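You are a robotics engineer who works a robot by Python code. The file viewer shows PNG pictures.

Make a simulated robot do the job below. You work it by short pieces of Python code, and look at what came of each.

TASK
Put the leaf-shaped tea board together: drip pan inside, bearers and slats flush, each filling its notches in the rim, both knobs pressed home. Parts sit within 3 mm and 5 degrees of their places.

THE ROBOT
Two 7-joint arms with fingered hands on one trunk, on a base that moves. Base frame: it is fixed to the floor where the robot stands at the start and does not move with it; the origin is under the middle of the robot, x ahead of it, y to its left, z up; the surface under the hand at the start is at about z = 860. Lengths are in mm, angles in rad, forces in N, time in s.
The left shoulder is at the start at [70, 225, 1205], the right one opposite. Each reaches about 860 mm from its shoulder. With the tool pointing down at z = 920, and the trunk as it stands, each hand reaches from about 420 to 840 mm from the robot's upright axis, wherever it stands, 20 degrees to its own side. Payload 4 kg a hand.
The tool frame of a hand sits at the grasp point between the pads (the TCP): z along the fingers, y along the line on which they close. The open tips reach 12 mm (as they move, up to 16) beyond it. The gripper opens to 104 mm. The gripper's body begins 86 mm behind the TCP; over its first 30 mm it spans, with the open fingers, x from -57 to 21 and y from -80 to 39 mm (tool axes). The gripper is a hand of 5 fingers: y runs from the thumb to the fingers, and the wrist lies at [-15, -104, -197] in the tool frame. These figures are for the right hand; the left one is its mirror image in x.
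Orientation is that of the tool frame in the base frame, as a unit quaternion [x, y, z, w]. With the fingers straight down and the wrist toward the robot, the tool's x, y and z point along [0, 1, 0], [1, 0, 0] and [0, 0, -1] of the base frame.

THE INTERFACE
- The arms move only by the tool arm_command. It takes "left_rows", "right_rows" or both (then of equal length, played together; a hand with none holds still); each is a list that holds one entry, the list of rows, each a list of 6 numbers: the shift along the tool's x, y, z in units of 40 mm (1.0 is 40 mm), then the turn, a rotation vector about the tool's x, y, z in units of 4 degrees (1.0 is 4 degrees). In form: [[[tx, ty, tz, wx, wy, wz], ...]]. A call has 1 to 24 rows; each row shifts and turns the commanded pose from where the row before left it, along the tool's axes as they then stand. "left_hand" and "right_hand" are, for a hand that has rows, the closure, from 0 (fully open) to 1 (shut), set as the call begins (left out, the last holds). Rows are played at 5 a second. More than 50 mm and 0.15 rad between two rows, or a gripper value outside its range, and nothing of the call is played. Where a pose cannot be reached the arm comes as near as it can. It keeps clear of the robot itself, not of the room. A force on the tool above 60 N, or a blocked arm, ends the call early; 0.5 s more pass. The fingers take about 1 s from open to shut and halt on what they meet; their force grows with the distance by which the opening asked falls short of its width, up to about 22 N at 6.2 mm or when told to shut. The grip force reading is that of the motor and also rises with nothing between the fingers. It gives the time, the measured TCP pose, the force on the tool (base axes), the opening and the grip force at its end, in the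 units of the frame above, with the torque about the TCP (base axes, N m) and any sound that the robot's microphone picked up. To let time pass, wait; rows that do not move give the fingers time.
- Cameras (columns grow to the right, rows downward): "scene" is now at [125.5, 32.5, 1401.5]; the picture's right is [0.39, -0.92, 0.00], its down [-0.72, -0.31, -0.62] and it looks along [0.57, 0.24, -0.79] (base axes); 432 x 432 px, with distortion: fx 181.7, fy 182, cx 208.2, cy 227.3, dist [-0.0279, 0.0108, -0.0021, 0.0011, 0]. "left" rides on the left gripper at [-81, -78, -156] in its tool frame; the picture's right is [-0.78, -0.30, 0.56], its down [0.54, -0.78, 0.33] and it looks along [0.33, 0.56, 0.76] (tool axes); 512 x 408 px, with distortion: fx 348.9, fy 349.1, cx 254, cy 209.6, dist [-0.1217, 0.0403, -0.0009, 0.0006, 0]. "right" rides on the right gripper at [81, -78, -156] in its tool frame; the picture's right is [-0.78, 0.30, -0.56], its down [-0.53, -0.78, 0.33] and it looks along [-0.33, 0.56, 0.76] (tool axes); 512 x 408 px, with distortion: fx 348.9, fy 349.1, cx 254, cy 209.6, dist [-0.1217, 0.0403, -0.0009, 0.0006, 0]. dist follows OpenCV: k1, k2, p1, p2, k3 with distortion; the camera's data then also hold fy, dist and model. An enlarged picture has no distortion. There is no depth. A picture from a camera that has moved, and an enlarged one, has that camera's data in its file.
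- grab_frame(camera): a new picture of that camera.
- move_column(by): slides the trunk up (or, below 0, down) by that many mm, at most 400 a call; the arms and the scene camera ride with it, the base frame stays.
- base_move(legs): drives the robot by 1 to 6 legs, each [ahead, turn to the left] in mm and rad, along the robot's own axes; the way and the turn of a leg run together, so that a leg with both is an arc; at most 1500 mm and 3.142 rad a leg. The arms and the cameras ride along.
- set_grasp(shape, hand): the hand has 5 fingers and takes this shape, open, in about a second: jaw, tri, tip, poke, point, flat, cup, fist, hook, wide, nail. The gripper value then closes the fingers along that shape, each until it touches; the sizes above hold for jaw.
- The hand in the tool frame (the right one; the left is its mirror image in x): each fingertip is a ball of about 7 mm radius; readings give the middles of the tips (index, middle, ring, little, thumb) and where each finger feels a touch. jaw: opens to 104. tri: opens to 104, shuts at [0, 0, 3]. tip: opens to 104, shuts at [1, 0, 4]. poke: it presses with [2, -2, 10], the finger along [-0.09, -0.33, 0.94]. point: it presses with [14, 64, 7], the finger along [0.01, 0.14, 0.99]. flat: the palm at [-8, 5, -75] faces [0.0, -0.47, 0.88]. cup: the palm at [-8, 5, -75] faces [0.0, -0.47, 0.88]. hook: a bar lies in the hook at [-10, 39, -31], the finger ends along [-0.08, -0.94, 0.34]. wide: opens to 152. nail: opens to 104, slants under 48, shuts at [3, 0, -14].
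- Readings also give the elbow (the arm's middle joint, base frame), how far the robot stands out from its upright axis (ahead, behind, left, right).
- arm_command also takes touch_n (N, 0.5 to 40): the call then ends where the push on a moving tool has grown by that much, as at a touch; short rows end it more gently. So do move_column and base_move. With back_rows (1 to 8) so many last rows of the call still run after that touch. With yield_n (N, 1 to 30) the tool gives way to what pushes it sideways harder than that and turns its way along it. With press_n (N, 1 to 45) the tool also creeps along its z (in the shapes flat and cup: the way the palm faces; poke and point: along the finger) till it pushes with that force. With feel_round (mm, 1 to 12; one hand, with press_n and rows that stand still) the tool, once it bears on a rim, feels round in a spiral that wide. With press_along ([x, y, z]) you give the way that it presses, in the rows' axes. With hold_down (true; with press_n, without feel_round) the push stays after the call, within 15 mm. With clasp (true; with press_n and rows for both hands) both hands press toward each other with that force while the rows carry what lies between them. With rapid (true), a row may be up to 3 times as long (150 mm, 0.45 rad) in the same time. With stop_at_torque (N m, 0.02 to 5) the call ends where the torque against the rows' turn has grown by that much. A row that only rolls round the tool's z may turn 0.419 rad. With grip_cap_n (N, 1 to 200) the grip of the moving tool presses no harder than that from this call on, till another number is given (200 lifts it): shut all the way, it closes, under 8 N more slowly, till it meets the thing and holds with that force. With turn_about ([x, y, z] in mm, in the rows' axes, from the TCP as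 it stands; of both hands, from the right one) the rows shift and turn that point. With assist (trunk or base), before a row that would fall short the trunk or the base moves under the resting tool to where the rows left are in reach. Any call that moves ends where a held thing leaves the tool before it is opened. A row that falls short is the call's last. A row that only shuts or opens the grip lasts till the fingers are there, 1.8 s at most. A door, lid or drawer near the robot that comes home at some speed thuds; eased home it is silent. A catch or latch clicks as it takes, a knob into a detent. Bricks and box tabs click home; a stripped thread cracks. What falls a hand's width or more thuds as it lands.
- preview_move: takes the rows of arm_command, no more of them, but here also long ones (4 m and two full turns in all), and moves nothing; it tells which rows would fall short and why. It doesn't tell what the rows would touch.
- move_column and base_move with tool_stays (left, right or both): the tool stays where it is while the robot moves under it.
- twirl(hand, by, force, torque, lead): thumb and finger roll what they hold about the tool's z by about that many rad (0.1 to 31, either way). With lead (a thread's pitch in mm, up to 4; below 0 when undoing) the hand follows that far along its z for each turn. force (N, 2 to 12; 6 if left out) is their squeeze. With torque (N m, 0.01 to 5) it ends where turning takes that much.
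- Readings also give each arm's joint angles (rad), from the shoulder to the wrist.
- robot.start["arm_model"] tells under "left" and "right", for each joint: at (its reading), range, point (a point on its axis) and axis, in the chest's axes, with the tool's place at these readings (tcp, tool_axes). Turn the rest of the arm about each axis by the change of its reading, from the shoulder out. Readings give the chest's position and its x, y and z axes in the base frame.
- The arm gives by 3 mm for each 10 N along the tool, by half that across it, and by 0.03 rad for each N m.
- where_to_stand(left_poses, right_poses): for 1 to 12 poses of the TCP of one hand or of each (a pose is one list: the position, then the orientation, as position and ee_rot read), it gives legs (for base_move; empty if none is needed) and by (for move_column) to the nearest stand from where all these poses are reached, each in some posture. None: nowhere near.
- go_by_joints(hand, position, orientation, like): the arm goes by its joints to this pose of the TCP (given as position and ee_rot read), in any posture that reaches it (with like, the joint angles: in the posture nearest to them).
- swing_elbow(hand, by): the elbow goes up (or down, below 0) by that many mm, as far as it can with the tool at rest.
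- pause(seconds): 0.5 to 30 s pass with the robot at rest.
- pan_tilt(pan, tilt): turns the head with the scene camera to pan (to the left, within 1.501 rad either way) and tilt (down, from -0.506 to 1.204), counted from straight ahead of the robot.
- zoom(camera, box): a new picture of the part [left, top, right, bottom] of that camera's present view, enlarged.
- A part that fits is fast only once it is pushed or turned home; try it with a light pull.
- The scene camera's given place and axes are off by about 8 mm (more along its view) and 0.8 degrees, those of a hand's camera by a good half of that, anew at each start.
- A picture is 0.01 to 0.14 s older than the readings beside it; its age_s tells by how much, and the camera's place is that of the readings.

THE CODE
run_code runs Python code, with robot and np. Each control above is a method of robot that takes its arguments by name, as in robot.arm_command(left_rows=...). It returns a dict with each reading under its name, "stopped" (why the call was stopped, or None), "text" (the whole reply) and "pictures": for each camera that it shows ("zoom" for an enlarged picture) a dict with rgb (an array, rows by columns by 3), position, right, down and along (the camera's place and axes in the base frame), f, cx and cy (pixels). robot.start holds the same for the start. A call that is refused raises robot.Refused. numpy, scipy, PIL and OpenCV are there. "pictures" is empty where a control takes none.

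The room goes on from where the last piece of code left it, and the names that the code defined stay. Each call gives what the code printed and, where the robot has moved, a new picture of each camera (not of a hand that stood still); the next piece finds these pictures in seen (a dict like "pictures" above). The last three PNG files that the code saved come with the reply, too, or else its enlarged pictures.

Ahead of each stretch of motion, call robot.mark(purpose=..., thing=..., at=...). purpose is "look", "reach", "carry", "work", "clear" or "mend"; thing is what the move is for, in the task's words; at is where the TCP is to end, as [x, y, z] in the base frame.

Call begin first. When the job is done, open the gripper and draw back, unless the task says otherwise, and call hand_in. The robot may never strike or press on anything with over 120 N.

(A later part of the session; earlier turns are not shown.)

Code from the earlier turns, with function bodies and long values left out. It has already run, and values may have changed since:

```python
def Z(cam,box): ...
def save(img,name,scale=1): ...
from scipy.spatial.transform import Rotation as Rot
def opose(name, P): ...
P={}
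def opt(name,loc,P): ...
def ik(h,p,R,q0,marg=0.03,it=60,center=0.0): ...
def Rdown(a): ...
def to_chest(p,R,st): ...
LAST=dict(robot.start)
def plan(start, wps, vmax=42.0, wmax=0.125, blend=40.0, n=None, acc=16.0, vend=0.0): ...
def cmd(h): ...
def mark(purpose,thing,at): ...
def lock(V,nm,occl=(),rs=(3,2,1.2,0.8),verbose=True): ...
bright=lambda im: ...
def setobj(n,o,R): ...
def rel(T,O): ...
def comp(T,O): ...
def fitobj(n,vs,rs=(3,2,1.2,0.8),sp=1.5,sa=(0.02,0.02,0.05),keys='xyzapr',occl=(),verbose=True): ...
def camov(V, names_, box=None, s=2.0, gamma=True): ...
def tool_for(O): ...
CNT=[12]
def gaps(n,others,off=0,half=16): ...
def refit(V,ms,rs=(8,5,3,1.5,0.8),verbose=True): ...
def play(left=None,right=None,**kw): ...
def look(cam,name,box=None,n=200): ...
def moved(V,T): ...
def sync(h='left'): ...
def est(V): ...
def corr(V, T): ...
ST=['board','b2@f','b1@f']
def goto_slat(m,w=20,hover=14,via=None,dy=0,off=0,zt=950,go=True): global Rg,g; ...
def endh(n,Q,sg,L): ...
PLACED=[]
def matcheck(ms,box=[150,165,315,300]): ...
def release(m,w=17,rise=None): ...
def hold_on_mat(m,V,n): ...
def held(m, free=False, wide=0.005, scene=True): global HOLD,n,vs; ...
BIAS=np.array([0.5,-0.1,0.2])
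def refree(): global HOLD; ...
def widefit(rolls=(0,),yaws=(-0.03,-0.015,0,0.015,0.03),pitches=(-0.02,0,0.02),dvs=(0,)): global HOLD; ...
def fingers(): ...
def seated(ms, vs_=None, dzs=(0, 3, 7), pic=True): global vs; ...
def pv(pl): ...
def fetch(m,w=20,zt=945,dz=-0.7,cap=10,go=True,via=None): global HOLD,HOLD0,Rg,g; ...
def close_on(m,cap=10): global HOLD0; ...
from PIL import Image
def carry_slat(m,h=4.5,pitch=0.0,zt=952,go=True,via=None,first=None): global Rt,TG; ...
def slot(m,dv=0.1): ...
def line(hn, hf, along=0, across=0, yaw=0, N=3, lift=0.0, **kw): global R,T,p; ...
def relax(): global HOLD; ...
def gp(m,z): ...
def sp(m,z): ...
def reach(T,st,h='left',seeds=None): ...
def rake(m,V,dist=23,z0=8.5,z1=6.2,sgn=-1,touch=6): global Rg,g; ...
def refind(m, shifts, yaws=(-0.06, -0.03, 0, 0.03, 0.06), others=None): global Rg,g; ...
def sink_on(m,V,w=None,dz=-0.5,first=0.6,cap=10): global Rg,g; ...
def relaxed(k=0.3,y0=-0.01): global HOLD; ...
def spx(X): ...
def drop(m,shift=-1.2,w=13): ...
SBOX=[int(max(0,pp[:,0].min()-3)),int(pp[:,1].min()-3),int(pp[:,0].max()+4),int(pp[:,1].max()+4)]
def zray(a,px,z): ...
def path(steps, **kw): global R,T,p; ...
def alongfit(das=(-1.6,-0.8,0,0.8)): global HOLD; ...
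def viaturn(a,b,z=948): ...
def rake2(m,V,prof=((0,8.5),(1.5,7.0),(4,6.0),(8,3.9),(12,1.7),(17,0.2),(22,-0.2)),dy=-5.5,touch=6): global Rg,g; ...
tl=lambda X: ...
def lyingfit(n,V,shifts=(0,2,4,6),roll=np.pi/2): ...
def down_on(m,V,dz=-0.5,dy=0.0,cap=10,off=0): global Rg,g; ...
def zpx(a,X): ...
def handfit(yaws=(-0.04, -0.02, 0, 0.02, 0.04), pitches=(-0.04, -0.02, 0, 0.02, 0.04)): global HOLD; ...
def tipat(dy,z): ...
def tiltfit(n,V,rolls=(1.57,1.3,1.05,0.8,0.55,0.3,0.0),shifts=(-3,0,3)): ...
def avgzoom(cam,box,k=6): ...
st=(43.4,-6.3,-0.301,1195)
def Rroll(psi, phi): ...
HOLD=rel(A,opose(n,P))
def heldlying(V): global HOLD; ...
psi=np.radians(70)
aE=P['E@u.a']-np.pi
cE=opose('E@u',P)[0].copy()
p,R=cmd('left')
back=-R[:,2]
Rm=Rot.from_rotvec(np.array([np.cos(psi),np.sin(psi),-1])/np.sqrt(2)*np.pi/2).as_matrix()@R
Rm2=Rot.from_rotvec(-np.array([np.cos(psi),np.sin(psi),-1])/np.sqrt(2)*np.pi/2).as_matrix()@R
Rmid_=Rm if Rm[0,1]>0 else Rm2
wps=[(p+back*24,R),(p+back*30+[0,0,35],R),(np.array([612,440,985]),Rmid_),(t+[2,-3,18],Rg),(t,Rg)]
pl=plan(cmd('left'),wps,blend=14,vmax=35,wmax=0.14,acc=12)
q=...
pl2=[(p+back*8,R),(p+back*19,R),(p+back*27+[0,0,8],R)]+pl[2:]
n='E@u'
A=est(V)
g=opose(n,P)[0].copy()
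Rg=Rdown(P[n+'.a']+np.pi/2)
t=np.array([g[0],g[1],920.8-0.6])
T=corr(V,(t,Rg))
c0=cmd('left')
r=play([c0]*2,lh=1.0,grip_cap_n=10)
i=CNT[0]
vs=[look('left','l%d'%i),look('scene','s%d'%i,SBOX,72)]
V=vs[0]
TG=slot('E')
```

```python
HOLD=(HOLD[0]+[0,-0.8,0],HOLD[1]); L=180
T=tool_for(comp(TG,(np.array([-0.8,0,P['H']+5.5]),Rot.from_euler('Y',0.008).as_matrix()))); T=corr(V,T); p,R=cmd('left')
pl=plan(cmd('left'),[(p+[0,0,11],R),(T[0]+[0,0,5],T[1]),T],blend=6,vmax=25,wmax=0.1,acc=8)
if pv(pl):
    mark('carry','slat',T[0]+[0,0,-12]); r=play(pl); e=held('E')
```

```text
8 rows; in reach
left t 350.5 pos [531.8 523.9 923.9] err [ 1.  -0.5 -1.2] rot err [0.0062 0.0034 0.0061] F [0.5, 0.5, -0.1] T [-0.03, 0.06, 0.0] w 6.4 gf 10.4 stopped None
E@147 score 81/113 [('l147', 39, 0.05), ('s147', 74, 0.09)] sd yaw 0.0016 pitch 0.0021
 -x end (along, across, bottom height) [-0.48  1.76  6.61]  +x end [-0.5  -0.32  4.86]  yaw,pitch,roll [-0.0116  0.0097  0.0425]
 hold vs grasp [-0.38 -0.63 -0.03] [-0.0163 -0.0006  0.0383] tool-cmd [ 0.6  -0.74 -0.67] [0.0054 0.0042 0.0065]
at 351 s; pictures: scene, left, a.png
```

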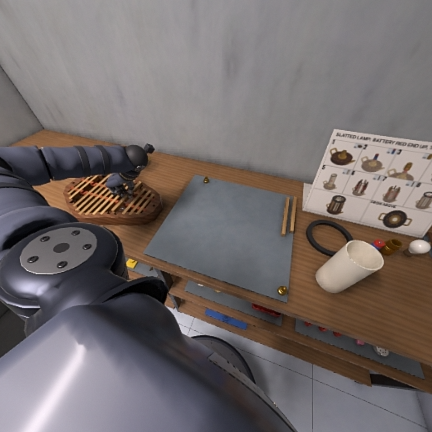

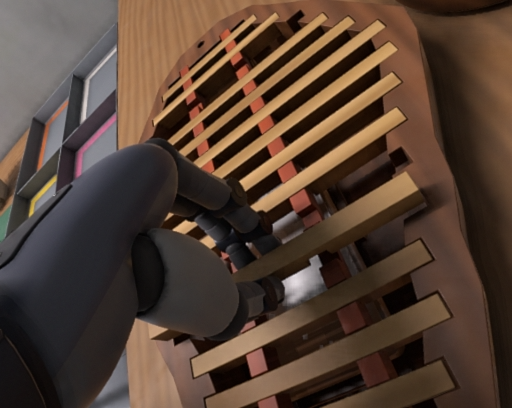

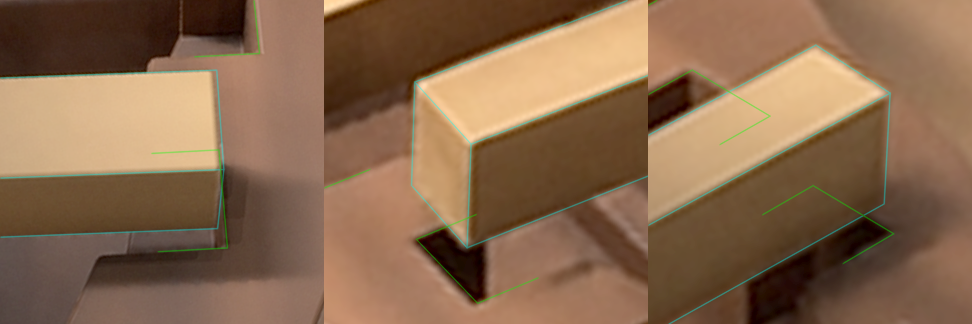

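```python
r=line(4.6,1.6,along=-0.9,across=0.15,yaw=0.002,N=2)
e=held('E'); moved(vs[0],T)
```

```text
left t 351.2 pos [531.4 523.3 921.4] err [ 0.9 -1.1 -1.1] rot err [ 0.003  -0.0011  0.006 ] F [-0.2, -0.3, -0.1] T [-0.02, -0.01, -0.02] w 6.4 gf 10.2 stopped None
E@148 score 83/112 [('l148', 39, 0.06), ('s148', 75, 0.07)] sd yaw 0.0016 pitch 0.0021
 -x end (along, across, bottom height) [-1.64  0.01  3.79]  +x end [-1.65  0.3   1.89]  yaw,pitch,roll [ 0.0016  0.0105 -0.    ]
 hold vs grasp [-0.13 -0.63 -0.04] [-0.0169 -0.001   0.0405] tool-cmd [ 0.03 -0.77 -0.95] [ 0.0034 -0.0012  0.0067]
moved [-0.88 -0.01 -2.88] [-0.0447  0.0015  0.0143] asked [-0.3  -0.01 -2.6 ] [-0.0424  0.0071  0.0141]
at 351 s; pictures: scene, a.png
```

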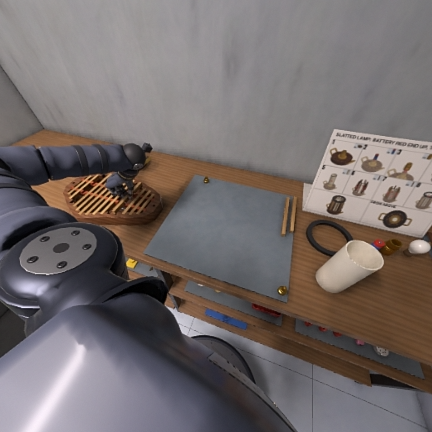

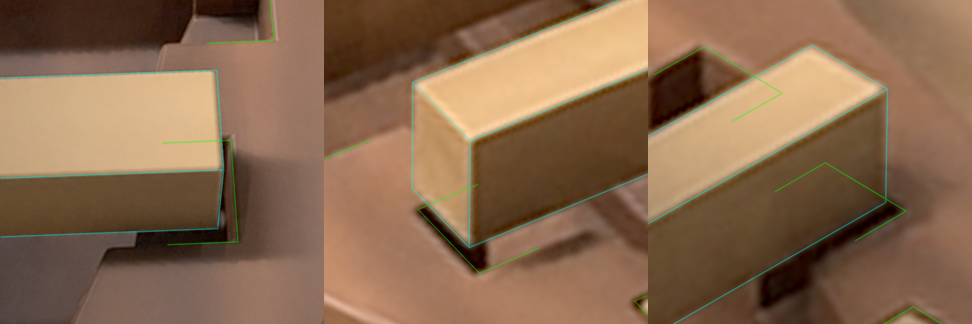

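```python
r=path([(0.5,0,-1.3,0,0.004),(0.6,0,-2.7,0,0.008),(1.4,0,-3.1,0,0.007),(1.5,0,-4.2,0,0.0),(1.5,0,-5.6,0,-0.007)],touch_n=2.5)
e=held('E'); moved(vs[0],T)
```

```text
left t 352.7 pos [533.1 525.3 917.2] err [1.2 0.9 0.3] rot err [0.0026 0.0039 0.006 ] F [-0.6, -0.4, -1.1] T [-0.01, -0.02, 0.01] w 7.2 gf 9.8 stopped None
E@149 score 82/116 [('l149', 39, 0.07), ('s149', 75, 0.08)] sd yaw 0.0021 pitch 0.0025
 -x end (along, across, bottom height) [ 1.04 -0.44 -4.  ]  +x end [0.99 0.84 0.16]  yaw,pitch,roll [ 0.0071 -0.0231 -0.0052]
 hold vs grasp [-0.16 -0.71 -0.27] [-0.013  -0.034   0.0355] tool-cmd [ 0.67 -0.53 -0.33] [0.0028 0.0049 0.0068]
moved [ 2.11  0.2  -4.99] [-0.0003 -0.0008  0.0002] asked [ 1.46 -0.   -5.6 ] [ 0.    -0.007  0.   ]
at 353 s; pictures: scene, left, a.png
```

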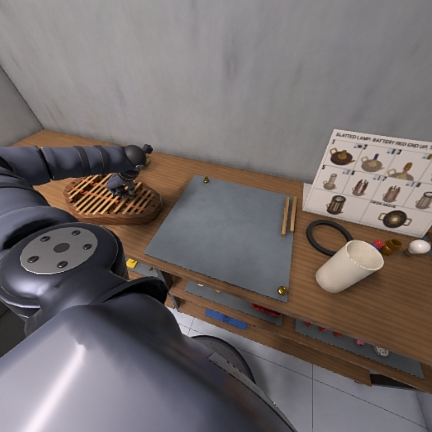

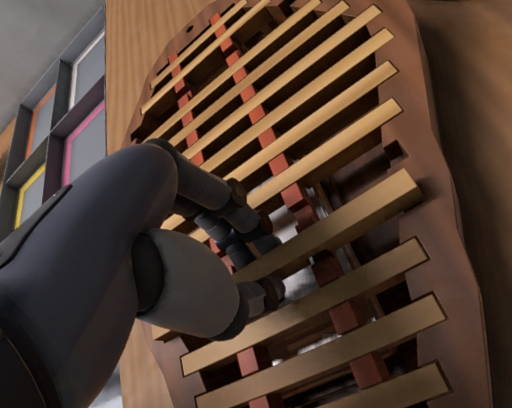

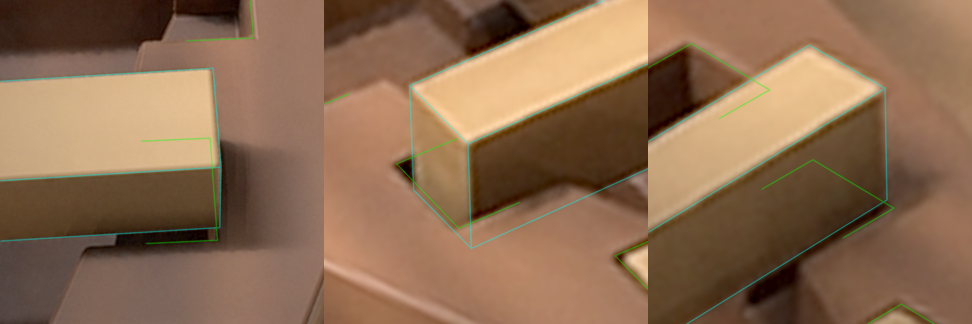

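```python
r=path([(-0.9,-0.3,0.2,-0.002,0),(-1.05,-0.4,0.0,-0.003,0.004),(-1.05,-0.4,-0.9,-0.003,0.012)],touch_n=3)
e=held('E'); moved(vs[0],T)
```

```text
left t 353.8 pos [530.6 523.5 915.9] err [-0.4 -0.5 -0.1] rot err [-0.001  -0.0002  0.0031] F [-0.4, 0.3, 0.4] T [-0.01, 0.02, 0.01] w 7.2 gf 10.3 stopped None
E@150 score 87/116 [('l150', 40, 0.06), ('s150', 75, 0.07)] sd yaw 0.0015 pitch 0.0020
 -x end (along, across, bottom height) [ 0.01 -0.33 -1.17]  +x end [-0.01  0.12 -3.93]  yaw,pitch,roll [ 0.0025  0.0153 -0.0068]
 hold vs grasp [-0.75 -0.67 -0.23] [-0.0095 -0.0038  0.0369] tool-cmd [ 0.61 -0.48 -0.03] [0.     0.0008 0.0031]
moved [-1.04 -0.34 -0.58] [-0.0031  0.0081 -0.0067] asked [-0.98 -0.4  -0.89] [-0.     0.012 -0.003]
at 354 s; pictures: scene, a.png
```

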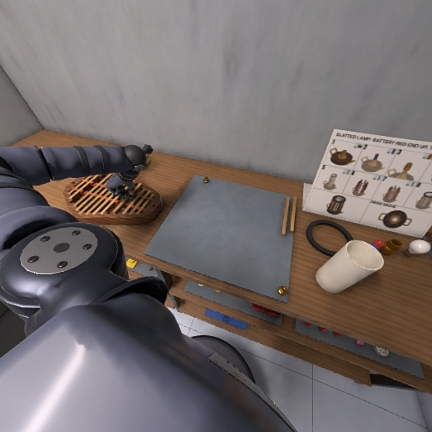

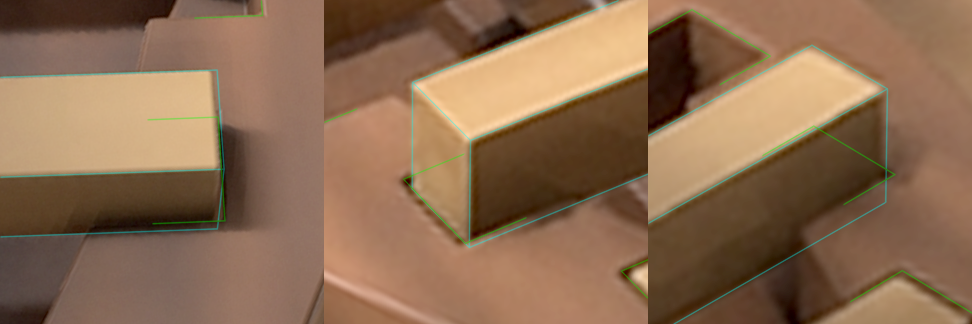

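```python
r=path([(0,0.1,-1.5,0,-0.008),(0,0.15,-3.3,0,-0.014),(0,0.15,-5.0,0,-0.014)],touch_n=2.5)
o=drop('E',shift=1.0)
names_mat=['G','H']
print(gaps('H',names_mat),opose('H',P)[0],opose('G',P)[0])
a=Z('scene',[270,170,360,260]); save(bright(a['rgb']),'b.png',2); ZA=a
```

```text
left t 354.8 pos [533.2 525.3 911.5] err [2.3 1.2 0.5] rot err [ 0.0047 -0.      0.003 ] F [-0.4, -0.7, -0.6] T [0.03, -0.01, 0.01] w 7.2 gf 9.5 stopped None
left t 356.5 pos [529.9 524.4 926.5] err [-0.9 -0.7 -0.5] rot err [ 0.0047 -0.      0.003 ] F [-0.4, -0.6, -0.3] T [0.0, -0.02, -0.03] w 12.2 gf 0.0 stopped None
grip_width: 12.2 | gripper_force: 0.0 | shape: tri | fingertips: [[-9.4, 13.0, 4.2], [8.9, 14.2, 3.8], [25.0, -7.2, -58.8], [35.8, -7.5, -65.1], [-0.2, -13.7, 2.5]] | 
E score 52/70 top at near end [-0.1 -0.1 -0.2] far end [-0.1 -0.1 -0.1]
[('G', -15.9, [-82.0, 122.0])] [743.93495773 -98.93165075 883.67214529] [722.72503554 -72.2770381  883.67214529]
at 356 s; pictures: scene, left, a.png, b.png
```

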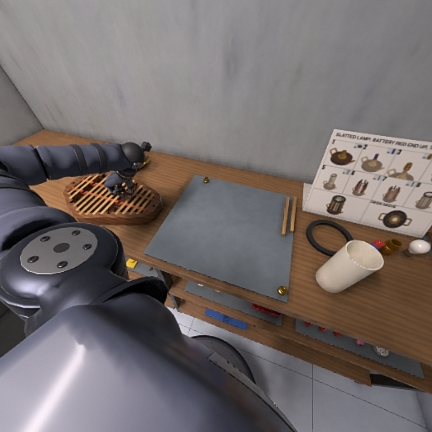

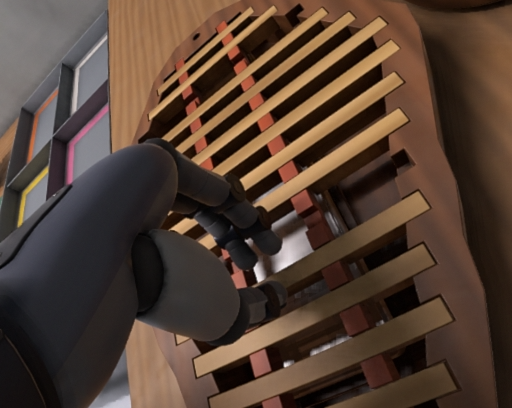

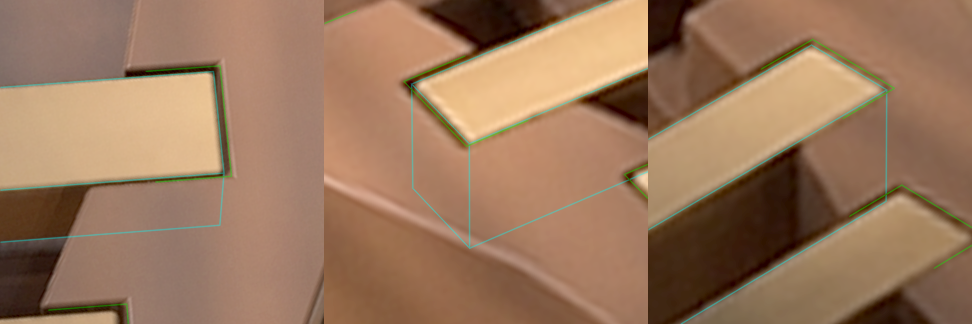

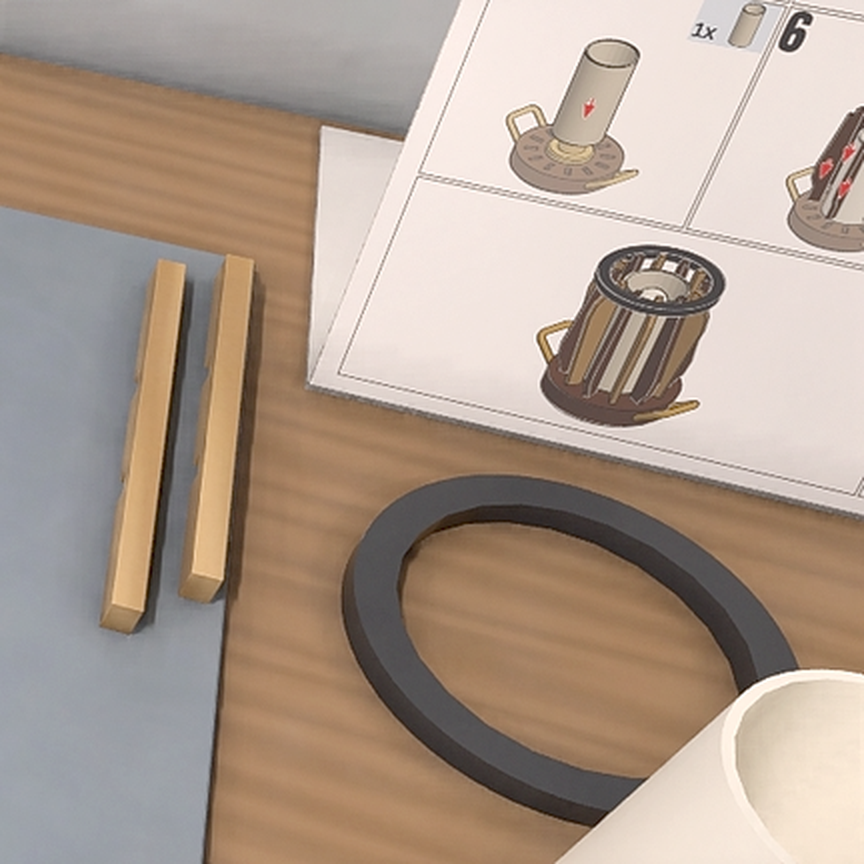

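```python
ref=zray(ZA,(200/2,577/2),883.7); tru=opt('H',(96,0,0),P); print('check',ref,tru,opt('H',(-96,0,0),P),zray(ZA,(240/2,257/2),883.7))
off=tru-ref
c1=zray(ZA,(308/2,385/2),861)+off; c2=zray(ZA,(860/2,510/2),861)+off; c3=zray(ZA,(321/2,126/2),861)+off; print(c1,c2,c3)
# the card's left edge lies in the upright plane through c1 and c3
nrm=np.cross(c3-c1,[0,0,1]); o=np.array(ZA['position'])+off
for px in [(360,250),(410,125),(462,0)]:
    d=np.array(ZA['along'])+np.array(ZA['right'])*(px[0]/2-ZA['cx'])/ZA['f']+np.array(ZA['down'])*(px[1]/2-ZA['cy'])/ZA['f']; print(np.round(o+d*((c1-o)@nrm)/(d@nrm)))
print('ring',[np.round(zray(ZA,(x/2,y/2),872)+off) for x,y in [(355,560),(420,490),(520,475)]])
Image.fromarray(np.zeros((8,8,3),np.uint8)).save('x.png')
```

```text
check [ 647.29889309 -111.50207948  883.7       ] [ 648.09531393 -104.47806176  883.67214529] [839.77460154 -93.38523973 883.67214529] [ 839.50995487 -105.03917994  883.7       ]
[ 795.98979521 -139.82264112  860.97214529] [ 810.2697041  -355.50596903  860.97214529] [ 985.52426396 -129.44595048  860.97214529]
[ 828. -138.  912.]
[ 853. -137.  959.]
[ 875. -136. 1004.]
ring [array([ 691., -162.,  872.]), array([ 740., -184.,  872.]), array([ 764., -221.,  872.])]
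at 356 s; pictures: x.png
```

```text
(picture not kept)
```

```python
B0=BIAS.copy(); BIAS=np.array([2.2,0.7,-1.5])
V=goto_slat('H',w=15.5,hover=14,dy=1.0,zt=947,via=viaturn(cmd('left')[0],opose('H',P)[0],947))
BIAS=B0
if V is not None:
    fingers(); print(LAST['left_joint angles']); refit([V],['G']); print(gaps('H',names_mat))
    save(camov(V,names_mat,[170,60,512,370],2.0),'a.png')
    a=Z('scene',[262,180,312,230]); save(bright(a['rgb']),'b.png',2)
```

```text
27 rows; in reach
left t 363.1 pos [ 743.4 -100.4  899.1] err [ 1.6  0.2 -0.1] rot err [-0.0039 -0.0021  0.0062] F [0.4, 0.4, -0.4] T [0.02, -0.03, 0.0] w 13.9 gf 0.1 stopped None
n 56 med|e| 0.062 inl 0.96
l152 [ 0.0016 -0.001   0.001   0.0528  0.3235  0.1486] [ 0.3 -0.1 -0.7  0.9  0.3  0.1]
H score 32.4/37 moved [0.47 0.02] 0.0006
off grasp (tool axes) [  0.05   0.51 -14.86] [-0.0022 -0.0015  0.0057] vs cmd [ 1.81  0.14 -0.64] [('G', -16.0, [-83.0, 121.0])]
grip_width: 13.9 | gripper_force: 0.1 | shape: tri | fingertips: [[-9.1, 15.0, 4.2], [8.8, 15.4, 4.3], [24.6, -7.0, -54.6], [35.8, -7.8, -62.3], [0.9, -15.4, 3.1]] | 
[1.328, 0.337, -1.401, 0.717, 1.892, -1.054, -1.009]
G score 52.3/56 moved [ 0.15 -0.03] 0.0006
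[('G', -16.0, [-83.0, 121.0])]
at 363 s; pictures: scene, left, a.png, b.png
```

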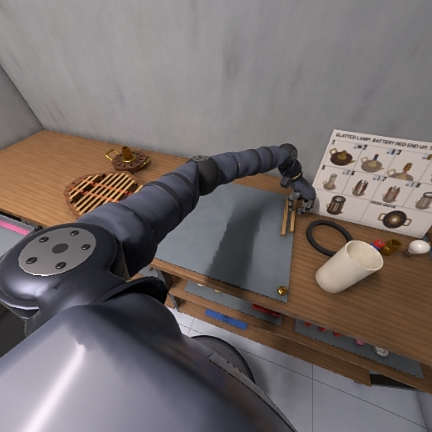

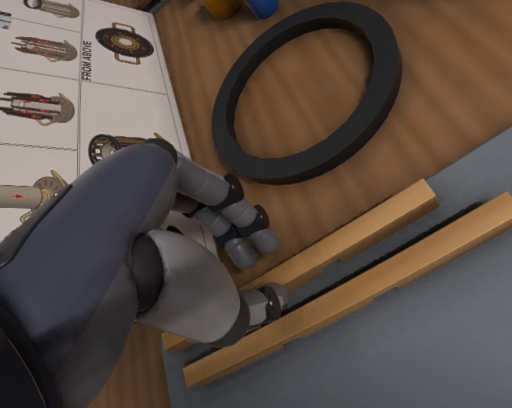

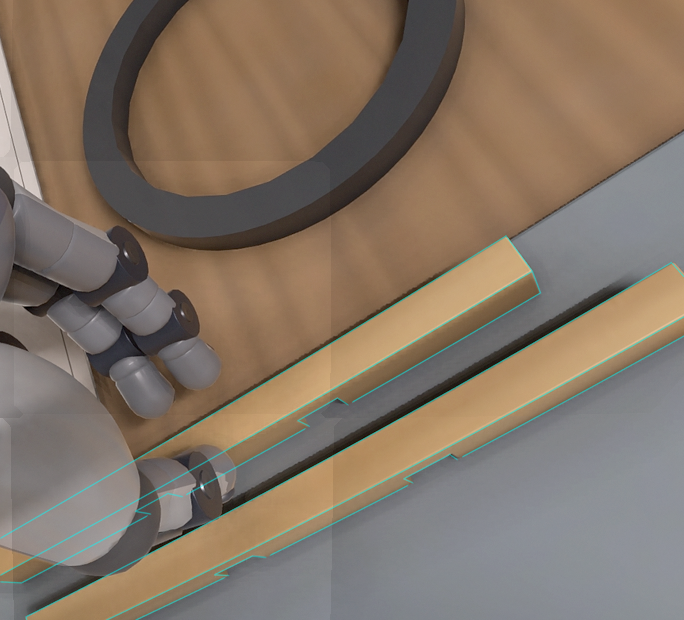

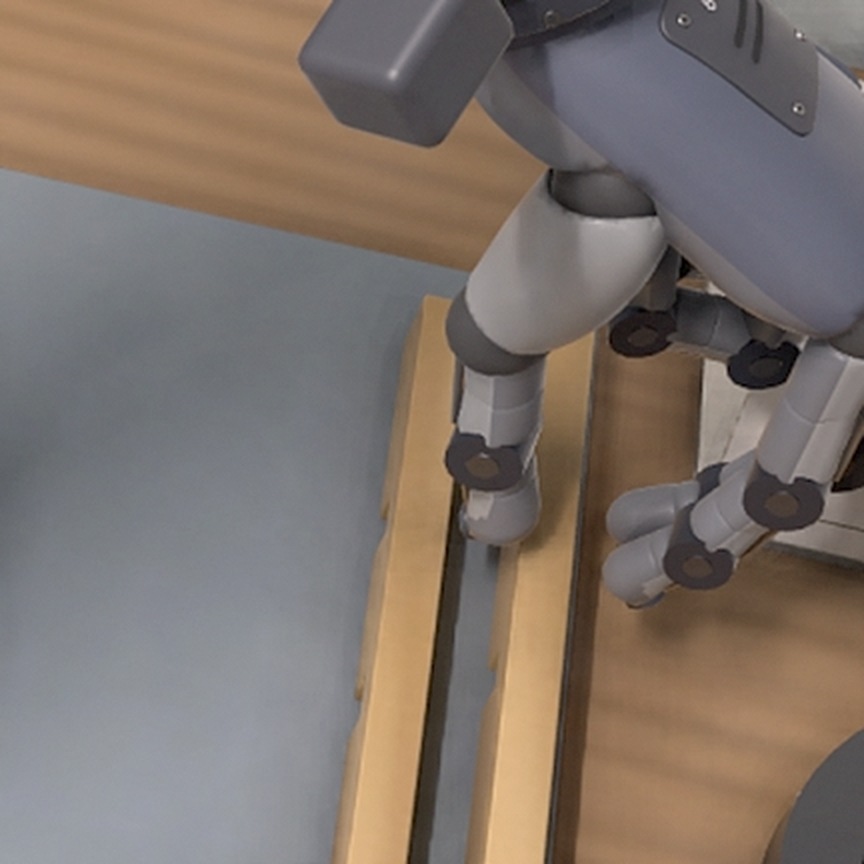

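```python
V,n=down_on('H',V,dz=0.0,dy=0.7)
if V is not None: save(camov(V,[n,'G'],[170,60,512,370],2.0),'a.png')
```

```text
left t 364.4 pos [ 744.  -100.2  883.7] err [ 2.3 -0.4 -0.6] rot err [-0.0042  0.0005  0.0039] F [-0.2, -0.8, 0.2] T [0.02, 0.02, 0.01] w 14.0 gf 0.1 stopped None
left t 365.7 pos [744.  -99.5 882.1] err [ 2.3  0.3 -2.2] rot err [-0.0042  0.0005  0.0039] F [-0.1, -0.7, 0.9] T [-0.01, -0.05, -0.01] w 8.3 gf 9.5 stopped None
grip_width: 8.3 | gripper_force: 9.5 | shape: tri | fingertips: [[-9.5, 11.8, 4.1], [9.7, 11.0, 4.3], [23.8, -6.5, -61.2], [36.4, -6.6, -67.3], [0.6, -11.0, 3.5]] | touch: [[-9.0, 6.2, 4.0], [8.5, 5.9, 3.9], -, -, [0.3, -4.8, 2.8]]
[('G', 23, 0.23)] tool-cmd [ 1.84 -0.46 -1.9 ]
score 36.6/44 hold [-0.4   1.2  -1.26] yaw,pitch,roll [ 0.0067 -0.0002 -0.026 ]
at 366 s; pictures: scene, left, a.png
```

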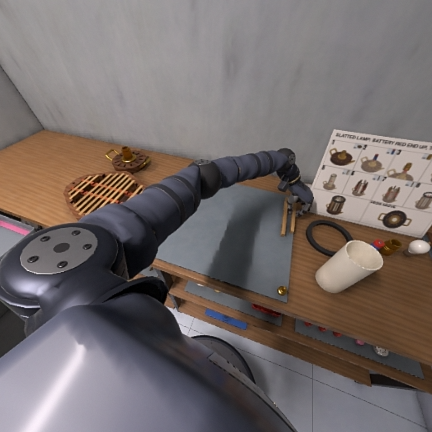

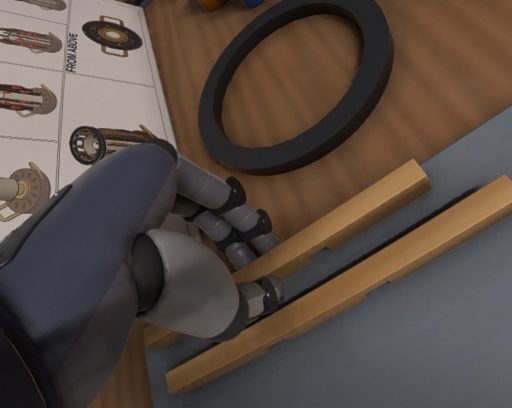

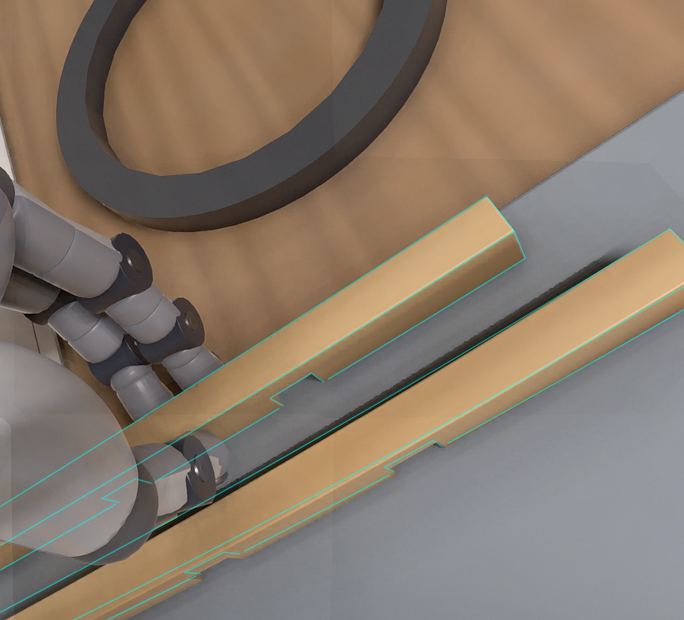

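```python
HOLD=(HOLD[0]+[0,-0.8,-0.3],HOLD[1]); p,R=cmd('left')
r=carry_slat('H',h=6.5,pitch=0.005,zt=948,via=viaturn(p,slot('H')[0],950))
if r is not None: e=held('H')
```

```text
29 rows; in reach
left t 372.6 pos [530.5 549.  924.1] err [ 0.5 -0.7 -1.5] rot err [ 0.0022 -0.0019 -0.0013] F [-0.1, -0.5, 0.4] T [0.01, -0.03, -0.04] w 8.2 gf 10.0 stopped None
left_fingertips: [[-7.7, 11.1, 3.2], [9.7, 11.0, 4.3], [25.7, -2.9, -66.3], [36.8, -5.8, -70.4], [0.2, -11.5, 2.6]]
left_touch: [[-8.0, 6.1, 4.1], [9.8, 6.5, 3.7], -, -, [0.8, -6.1, 2.6]] [1.314, 1.761, -1.628, 1.78, 0.932, -1.546, 2.047]
H@154 score 81/125 [('l154', 43, 0.05), ('s154', 80, 0.15)] sd yaw 0.0014 pitch 0.0019
 -x end (along, across, bottom height) [-0.67  1.63  5.31]  +x end [-0.7  -1.72  5.33]  yaw,pitch,roll [-0.0174 -0.0001  0.0066]
 hold vs grasp [ 0.24 -0.62 -0.08] [-0.0175 -0.0031  0.0032] tool-cmd [ 0.07 -0.45 -0.77] [ 0.0036 -0.0019  0.0001]
at 373 s; pictures: scene, left, a.png
```

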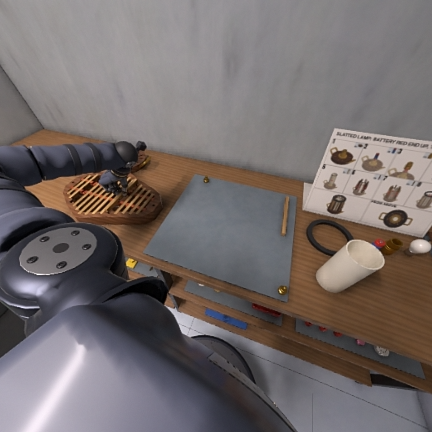

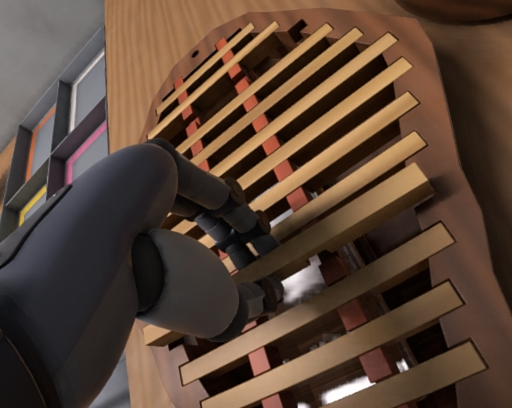

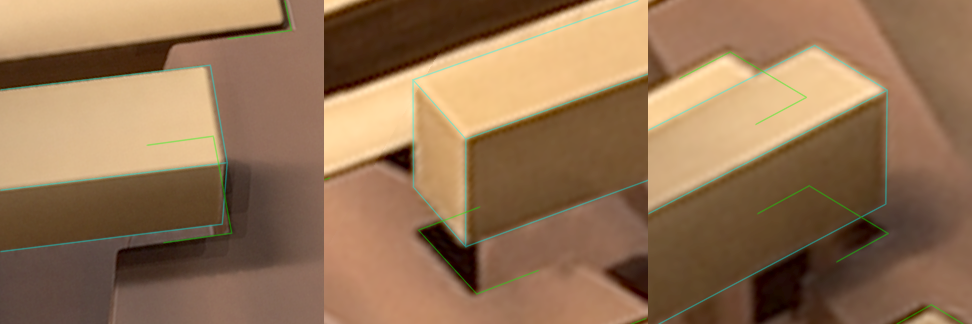

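```python
r=line(4.6,1.5,along=-0.9,across=0.1,yaw=0.001,N=2)
e=held('H'); moved(vs[0],T)
```

```text
left t 373.2 pos [530.8 549.6 922.6] err [ 0.8 -0.3 -0.7] rot err [ 0.0014 -0.0024  0.0065] F [0.2, -0.4, -0.4] T [0.0, 0.0, 0.01] w 8.2 gf 9.8 stopped None
H@155 score 89/125 [('l155', 44, 0.05), ('s155', 79, 0.1)] sd yaw 0.0014 pitch 0.0018
 -x end (along, across, bottom height) [-1.05 -0.82  4.88]  +x end [-1.08  0.62  1.81]  yaw,pitch,roll [ 0.0075  0.016  -0.0019]
 hold vs grasp [ 0.37 -0.59 -0.01] [-0.0175 -0.003   0.0003] tool-cmd [ 0.05 -0.66 -0.4 ] [ 0.0046 -0.002   0.0065]
moved [ 0.    0.03 -1.9 ] [-0.0056  0.0161  0.025 ] asked [ 0.03  0.24 -2.27] [-0.0065  0.0163  0.0185]
at 373 s; pictures: scene, a.png
```

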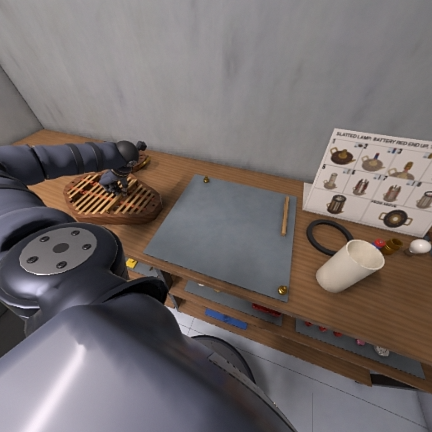

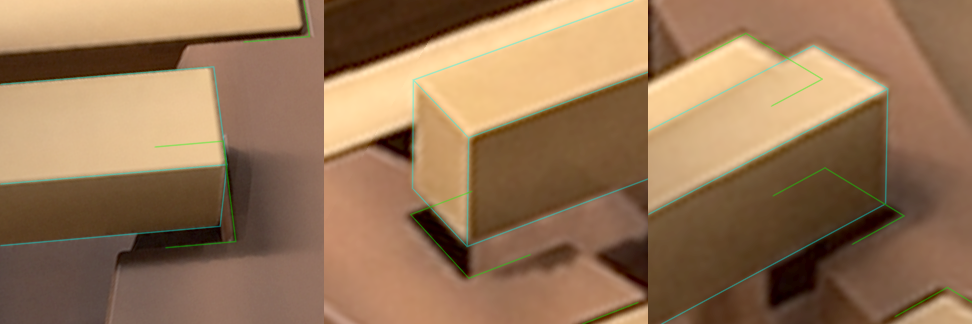

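```python
r=path([(0,-0.3,-1.0,0,0),(0,-0.3,-2.2,0,0),(0,-0.3,-3.3,0,0)],touch_n=2.5)
e=held('H'); moved(vs[0],T)
```

```text
left t 374.3 pos [530.6 548.9 920.3] err [ 0.6 -0.7  0.3] rot err [ 0.0014 -0.0024  0.0065] F [-1.1, -0.2, -0.9] T [0.01, 0.02, -0.02] w 8.2 gf 10.1 stopped None
H@156 score 89/125 [('l156', 43, 0.05), ('s156', 78, 0.12)] sd yaw 0.0014 pitch 0.0018
 -x end (along, across, bottom height) [-0.88 -0.92  1.75]  +x end [-0.92  0.8  -1.4 ]  yaw,pitch,roll [0.0089 0.0164 0.005 ]
 hold vs grasp [ 0.27 -0.52  0.17] [-0.017  -0.0022  0.0074] tool-cmd [ 0.12 -0.49 -0.09] [ 0.0044 -0.0024  0.0075]
moved [ 0.08 -0.14 -2.99] [-0.0003 -0.0004  0.0009] asked [ 0.  -0.3 -3.3] [0. 0. 0.]
at 374 s; pictures: scene, left, a.png
```

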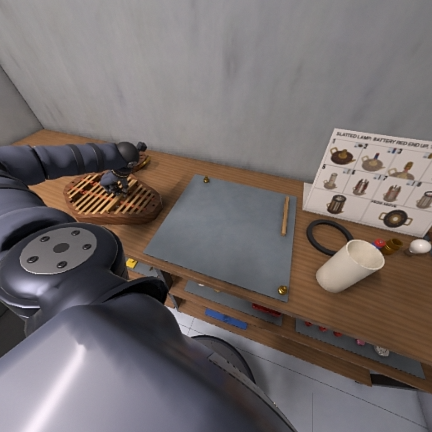

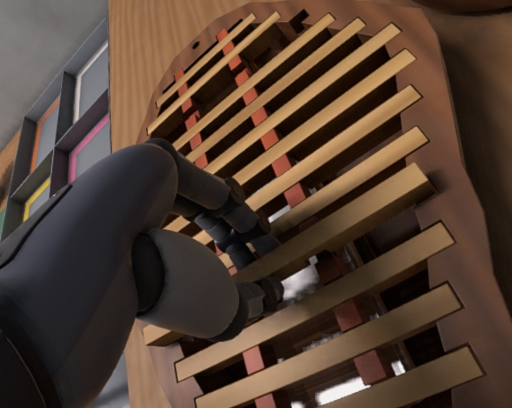

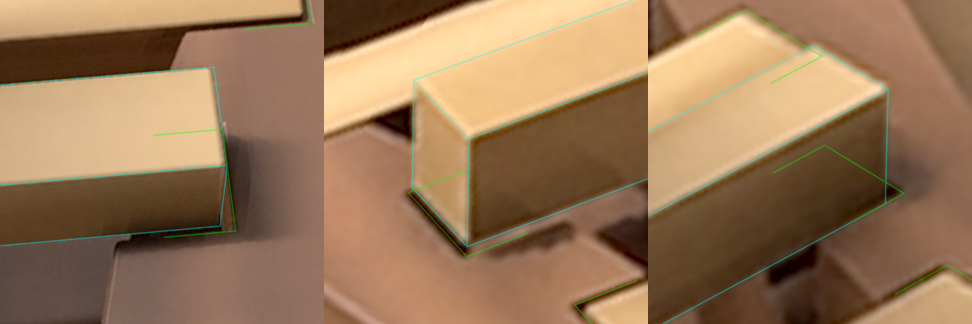

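```python
r=path([(0.7,0.42,-0.4,0,0),(0.75,0.45,-1.5,0,-0.004),(0.75,0.45,-2.9,0,-0.010)],touch_n=2.5)
e=held('H'); moved(vs[0],T)
```

```text
left t 375.2 pos [531.2 549.5 916.7] err [ 0.5 -0.6 -0.4] rot err [ 0.007  -0.0002  0.0064] F [-0.2, -0.5, -0.4] T [0.01, -0.01, -0.02] w 8.2 gf 10.2 stopped None
H@157 score 77/120 [('l157', 44, 0.06), ('s157', 76, 0.11)] sd yaw 0.0015 pitch 0.0018
 -x end (along, across, bottom height) [-0.33 -0.61  0.19]  +x end [-0.43  0.68 -5.68]  yaw,pitch,roll [0.0067 0.0306 0.0088]
 hold vs grasp [ 0.32 -0.61 -0.21] [-0.019   0.0187  0.0079] tool-cmd [ 0.24 -0.79 -0.5 ] [0.0077 0.0011 0.0072]
moved [ 0.79  0.14 -3.31] [ 0.0035 -0.0067 -0.0003] asked [ 0.68  0.45 -2.9 ] [ 0.   -0.01 -0.  ]
at 375 s; pictures: scene, left, a.png
```

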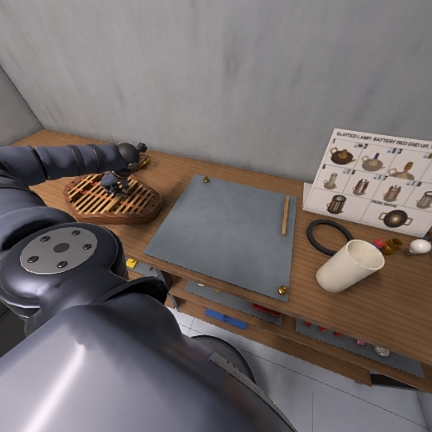

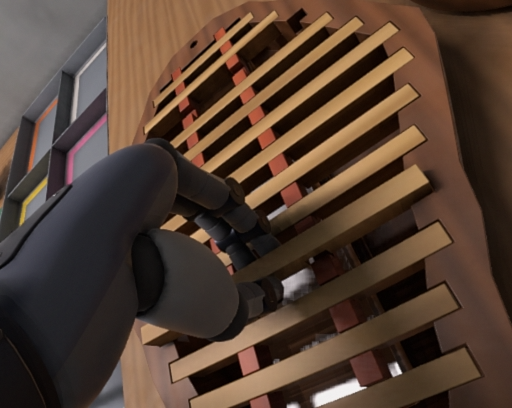

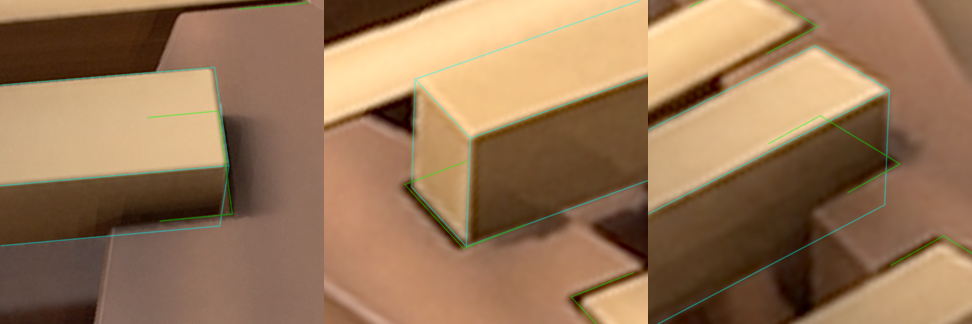

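```python
r=path([(0.2,0.35,0.3,-0.003,0),(0.25,0.5,0.0,-0.006,-0.002),(0.25,0.45,-1.0,-0.006,-0.006)],touch_n=3)
e=held('H'); moved(vs[0],T)
```

```text
left t 376.1 pos [530.5 548.8 915.8] err [-0.4 -1.7 -0.3] rot err [-0.0013  0.0036  0.0044] F [-0.2, 0.2, -1.0] T [0.0, 0.01, -0.01] w 8.2 gf 9.9 stopped None
H@158 score 88/121 [('l158', 45, 0.06), ('s158', 76, 0.08)] sd yaw 0.0014 pitch 0.0018
 -x end (along, across, bottom height) [-0.91 -0.19 -2.56]  +x end [-0.92  0.54 -4.5 ]  yaw,pitch,roll [0.0038 0.0101 0.0029]
 hold vs grasp [ 0.43 -0.57 -0.09] [-0.0134  0.0006  0.0108] tool-cmd [-0.69 -1.12 -0.16] [-0.0014  0.0042  0.0048]
moved [-0.74  0.17 -0.66] [-0.0089 -0.0024 -0.0084] asked [ 0.21  0.45 -1.  ] [ 0.    -0.006 -0.006]
at 376 s; pictures: scene, a.png
```

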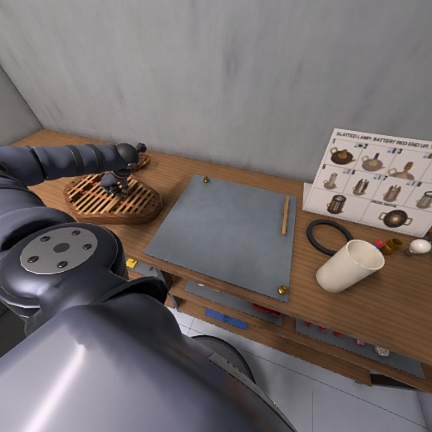

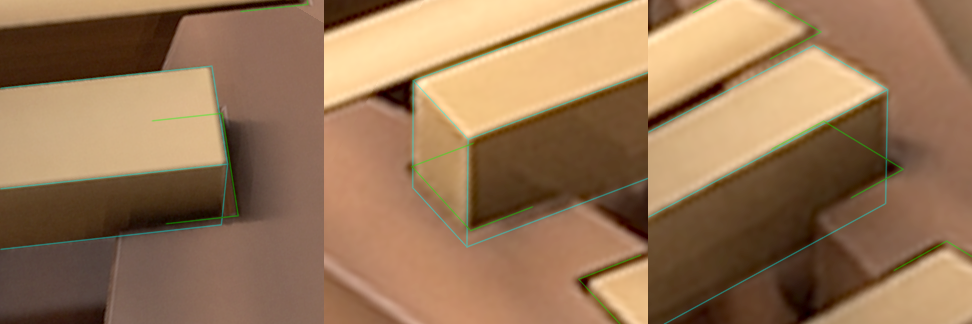

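```python
r=path([(0.4,0,-1.2,0,-0.005),(0.5,0,-2.6,0,-0.009)],touch_n=2.5)
o=drop('H',shift=0.0)
if max(abs(x[2]) for x in o['H'])<0.9:
    BIAS=np.array([2.1,0.2,-1.5])
    V,n=fetch('G',w=21,zt=947,dz=-0.3,via=viaturn(cmd('left')[0],opose('G',P)[0],947))
    BIAS=B0
```

```text
left t 377.0 pos [530.2 549.3 913.1] err [-1.1 -1.3 -0.4] rot err [0.0026 0.0007 0.0043] F [-0.6, 0.5, 1.0] T [0.01, 0.02, -0.01] w 8.2 gf 10.0 stopped None
left t 378.7 pos [531.6 549.6 930.1] err [ 0.3 -1.   0.6] rot err [ 0.0048 -0.0052  0.0023] F [0.3, 0.1, 0.1] T [0.04, -0.01, 0.0] w 11.9 gf 0.1 stopped None
grip_width: 11.9 | gripper_force: 0.1 | shape: tri | fingertips: [[-8.6, 13.0, 4.4], [9.2, 13.0, 5.0], [25.7, -7.9, -57.2], [36.2, -7.6, -61.2], [-0.2, -14.2, 2.7]] | 
H score 60/76 top at near end [-0.  -0.   0.1] far end [-0.  -0.  -0.1]
[]
32 rows; in reach
left t 386.2 pos [721.8 -73.2 882.1] err [ 1.3 -0.7 -2.8] rot err [0.002  0.0001 0.0065] F [0.3, 0.9, 0.4] T [0.01, -0.02, 0.03] w 20.8 gf 0.1 stopped None
left t 387.5 pos [721.8 -73.3 882.3] err [ 1.3 -0.8 -2.6] rot err [0.002  0.0001 0.0065] F [0.0, -0.5, 0.6] T [0.01, 0.03, -0.02] w 7.9 gf 9.8 stopped None
grip_width: 7.9 | gripper_force: 9.8 | shape: tri | fingertips: [[-9.4, 12.5, 4.6], [9.8, 12.4, 3.9], [24.0, -7.3, -58.8], [36.4, -8.1, -64.8], [-0.1, -9.6, 3.5]] | touch: [[-9.8, 7.5, 4.1], [8.6, 6.0, 4.3], -, -, [0.1, -5.3, 2.9]]
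[] tool-cmd [ 1.64 -0.36 -2.29]
score 41.0/47 hold [ 0.29  2.04 -1.1 ] yaw,pitch,roll [ 0.0227  0.0006 -0.0359]
at 387 s; pictures: scene, left, a.png
```

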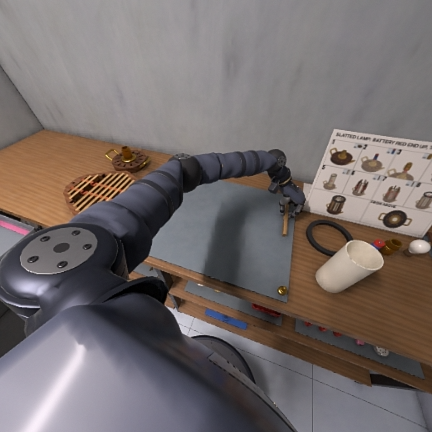

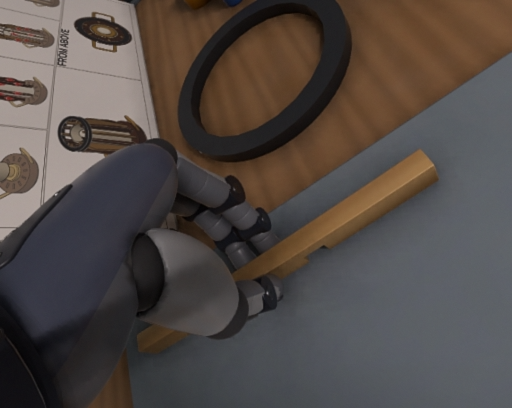

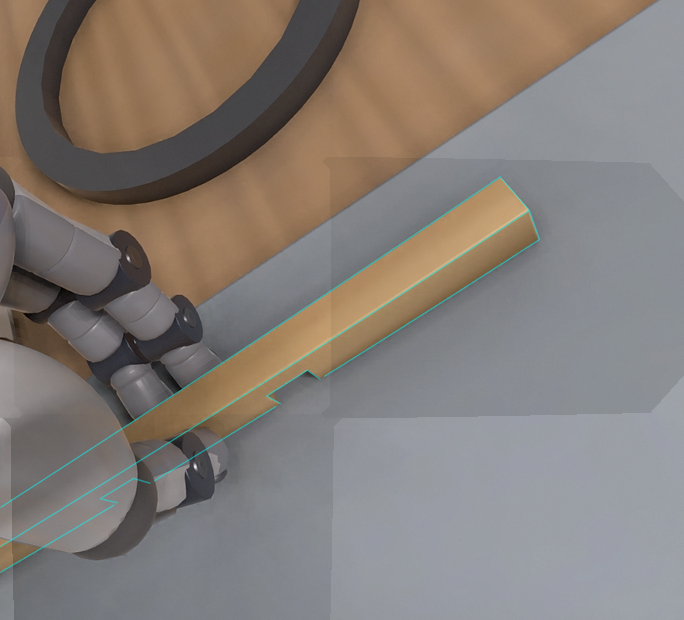

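```python
HOLD=(HOLD[0]+[0,-1.2,-0.3],HOLD[1]); p,R=cmd('left')
r=carry_slat('G',h=6.5,pitch=0.005,zt=948,via=viaturn(p,slot('G')[0],950))
if r is not None: e=held('G')
```

```text
29 rows; in reach
left t 394.2 pos [519.6 730.5 925.5] err [-1.3 -0.5 -0.2] rot err [ 0.0024 -0.0038  0.0048] F [0.7, -0.1, -1.7] T [0.01, 0.01, 0.02] w 7.1 gf 10.3 stopped None
left_fingertips: [[-8.3, 11.7, 2.2], [9.0, 11.1, 4.1], [24.8, -4.9, -65.5], [36.4, -5.6, -70.8], [1.0, -11.3, 3.0]]
left_touch: [[-7.9, 4.6, 3.3], [9.5, 6.3, 3.8], -, -, [0.5, -5.6, 2.9]] [1.398, 1.766, -1.754, 1.203, 1.007, -1.169, 1.58]
G@161 score 88/130 [('l161', 46, 0.06), ('s161', 88, 0.09)] sd yaw 0.0015 pitch 0.0015
 -x end (along, across, bottom height) [-2.2   3.29  3.22]  +x end [-2.39 -3.17  9.33]  yaw,pitch,roll [-0.0317 -0.03    0.0234]
 hold vs grasp [ 0.71 -1.61 -0.48] [-0.0386 -0.032   0.0201] tool-cmd [-1.54 -0.08 -0.2 ] [ 0.0035 -0.0029  0.007 ]
at 394 s; pictures: scene, left, a.png
```

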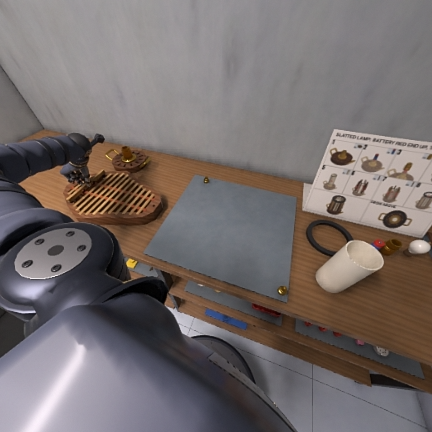

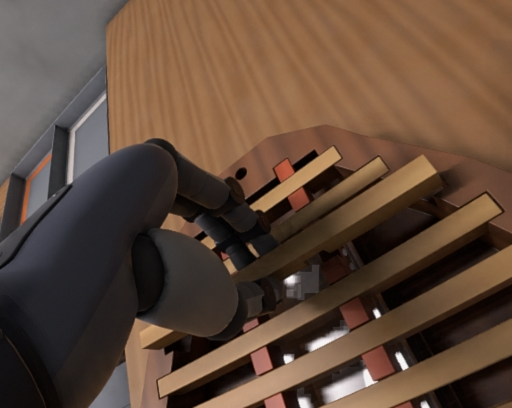

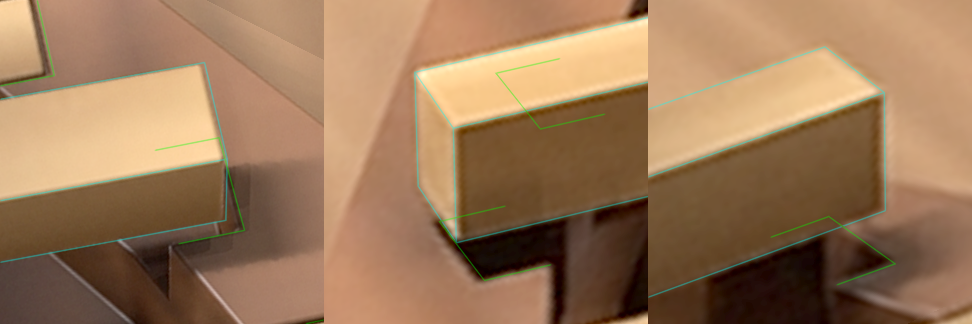

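```python
r=line(4.8,1.7,along=-0.9,across=0.15,yaw=0.001,N=3)
e=held('G'); moved(vs[0],T)
```

```text
left t 395.2 pos [522.7 730.6 923.6] err [-0.2 -0.9  1. ] rot err [0.0068 0.0032 0.0031] F [0.5, 0.1, -0.6] T [-0.02, -0.01, 0.0] w 7.2 gf 9.6 stopped None
G@162 score 92/131 [('l162', 47, 0.04), ('s162', 89, 0.09)] sd yaw 0.0014 pitch 0.0014
 -x end (along, across, bottom height) [-0.26 -0.1   6.71]  +x end [-0.37 -0.24  0.17]  yaw,pitch,roll [-0.0007  0.0321  0.0103]
 hold vs grasp [ 0.45 -1.63 -0.25] [-0.0371 -0.0221  0.028 ] tool-cmd [-0.93 -0.52  0.22] [0.006  0.0045 0.0038]
moved [ 2.63 -0.04 -2.63] [-0.0201  0.0525  0.0296] asked [ 2.04  0.43 -3.05] [-0.0227  0.0455  0.0325]
at 395 s; pictures: scene, left, a.png
```

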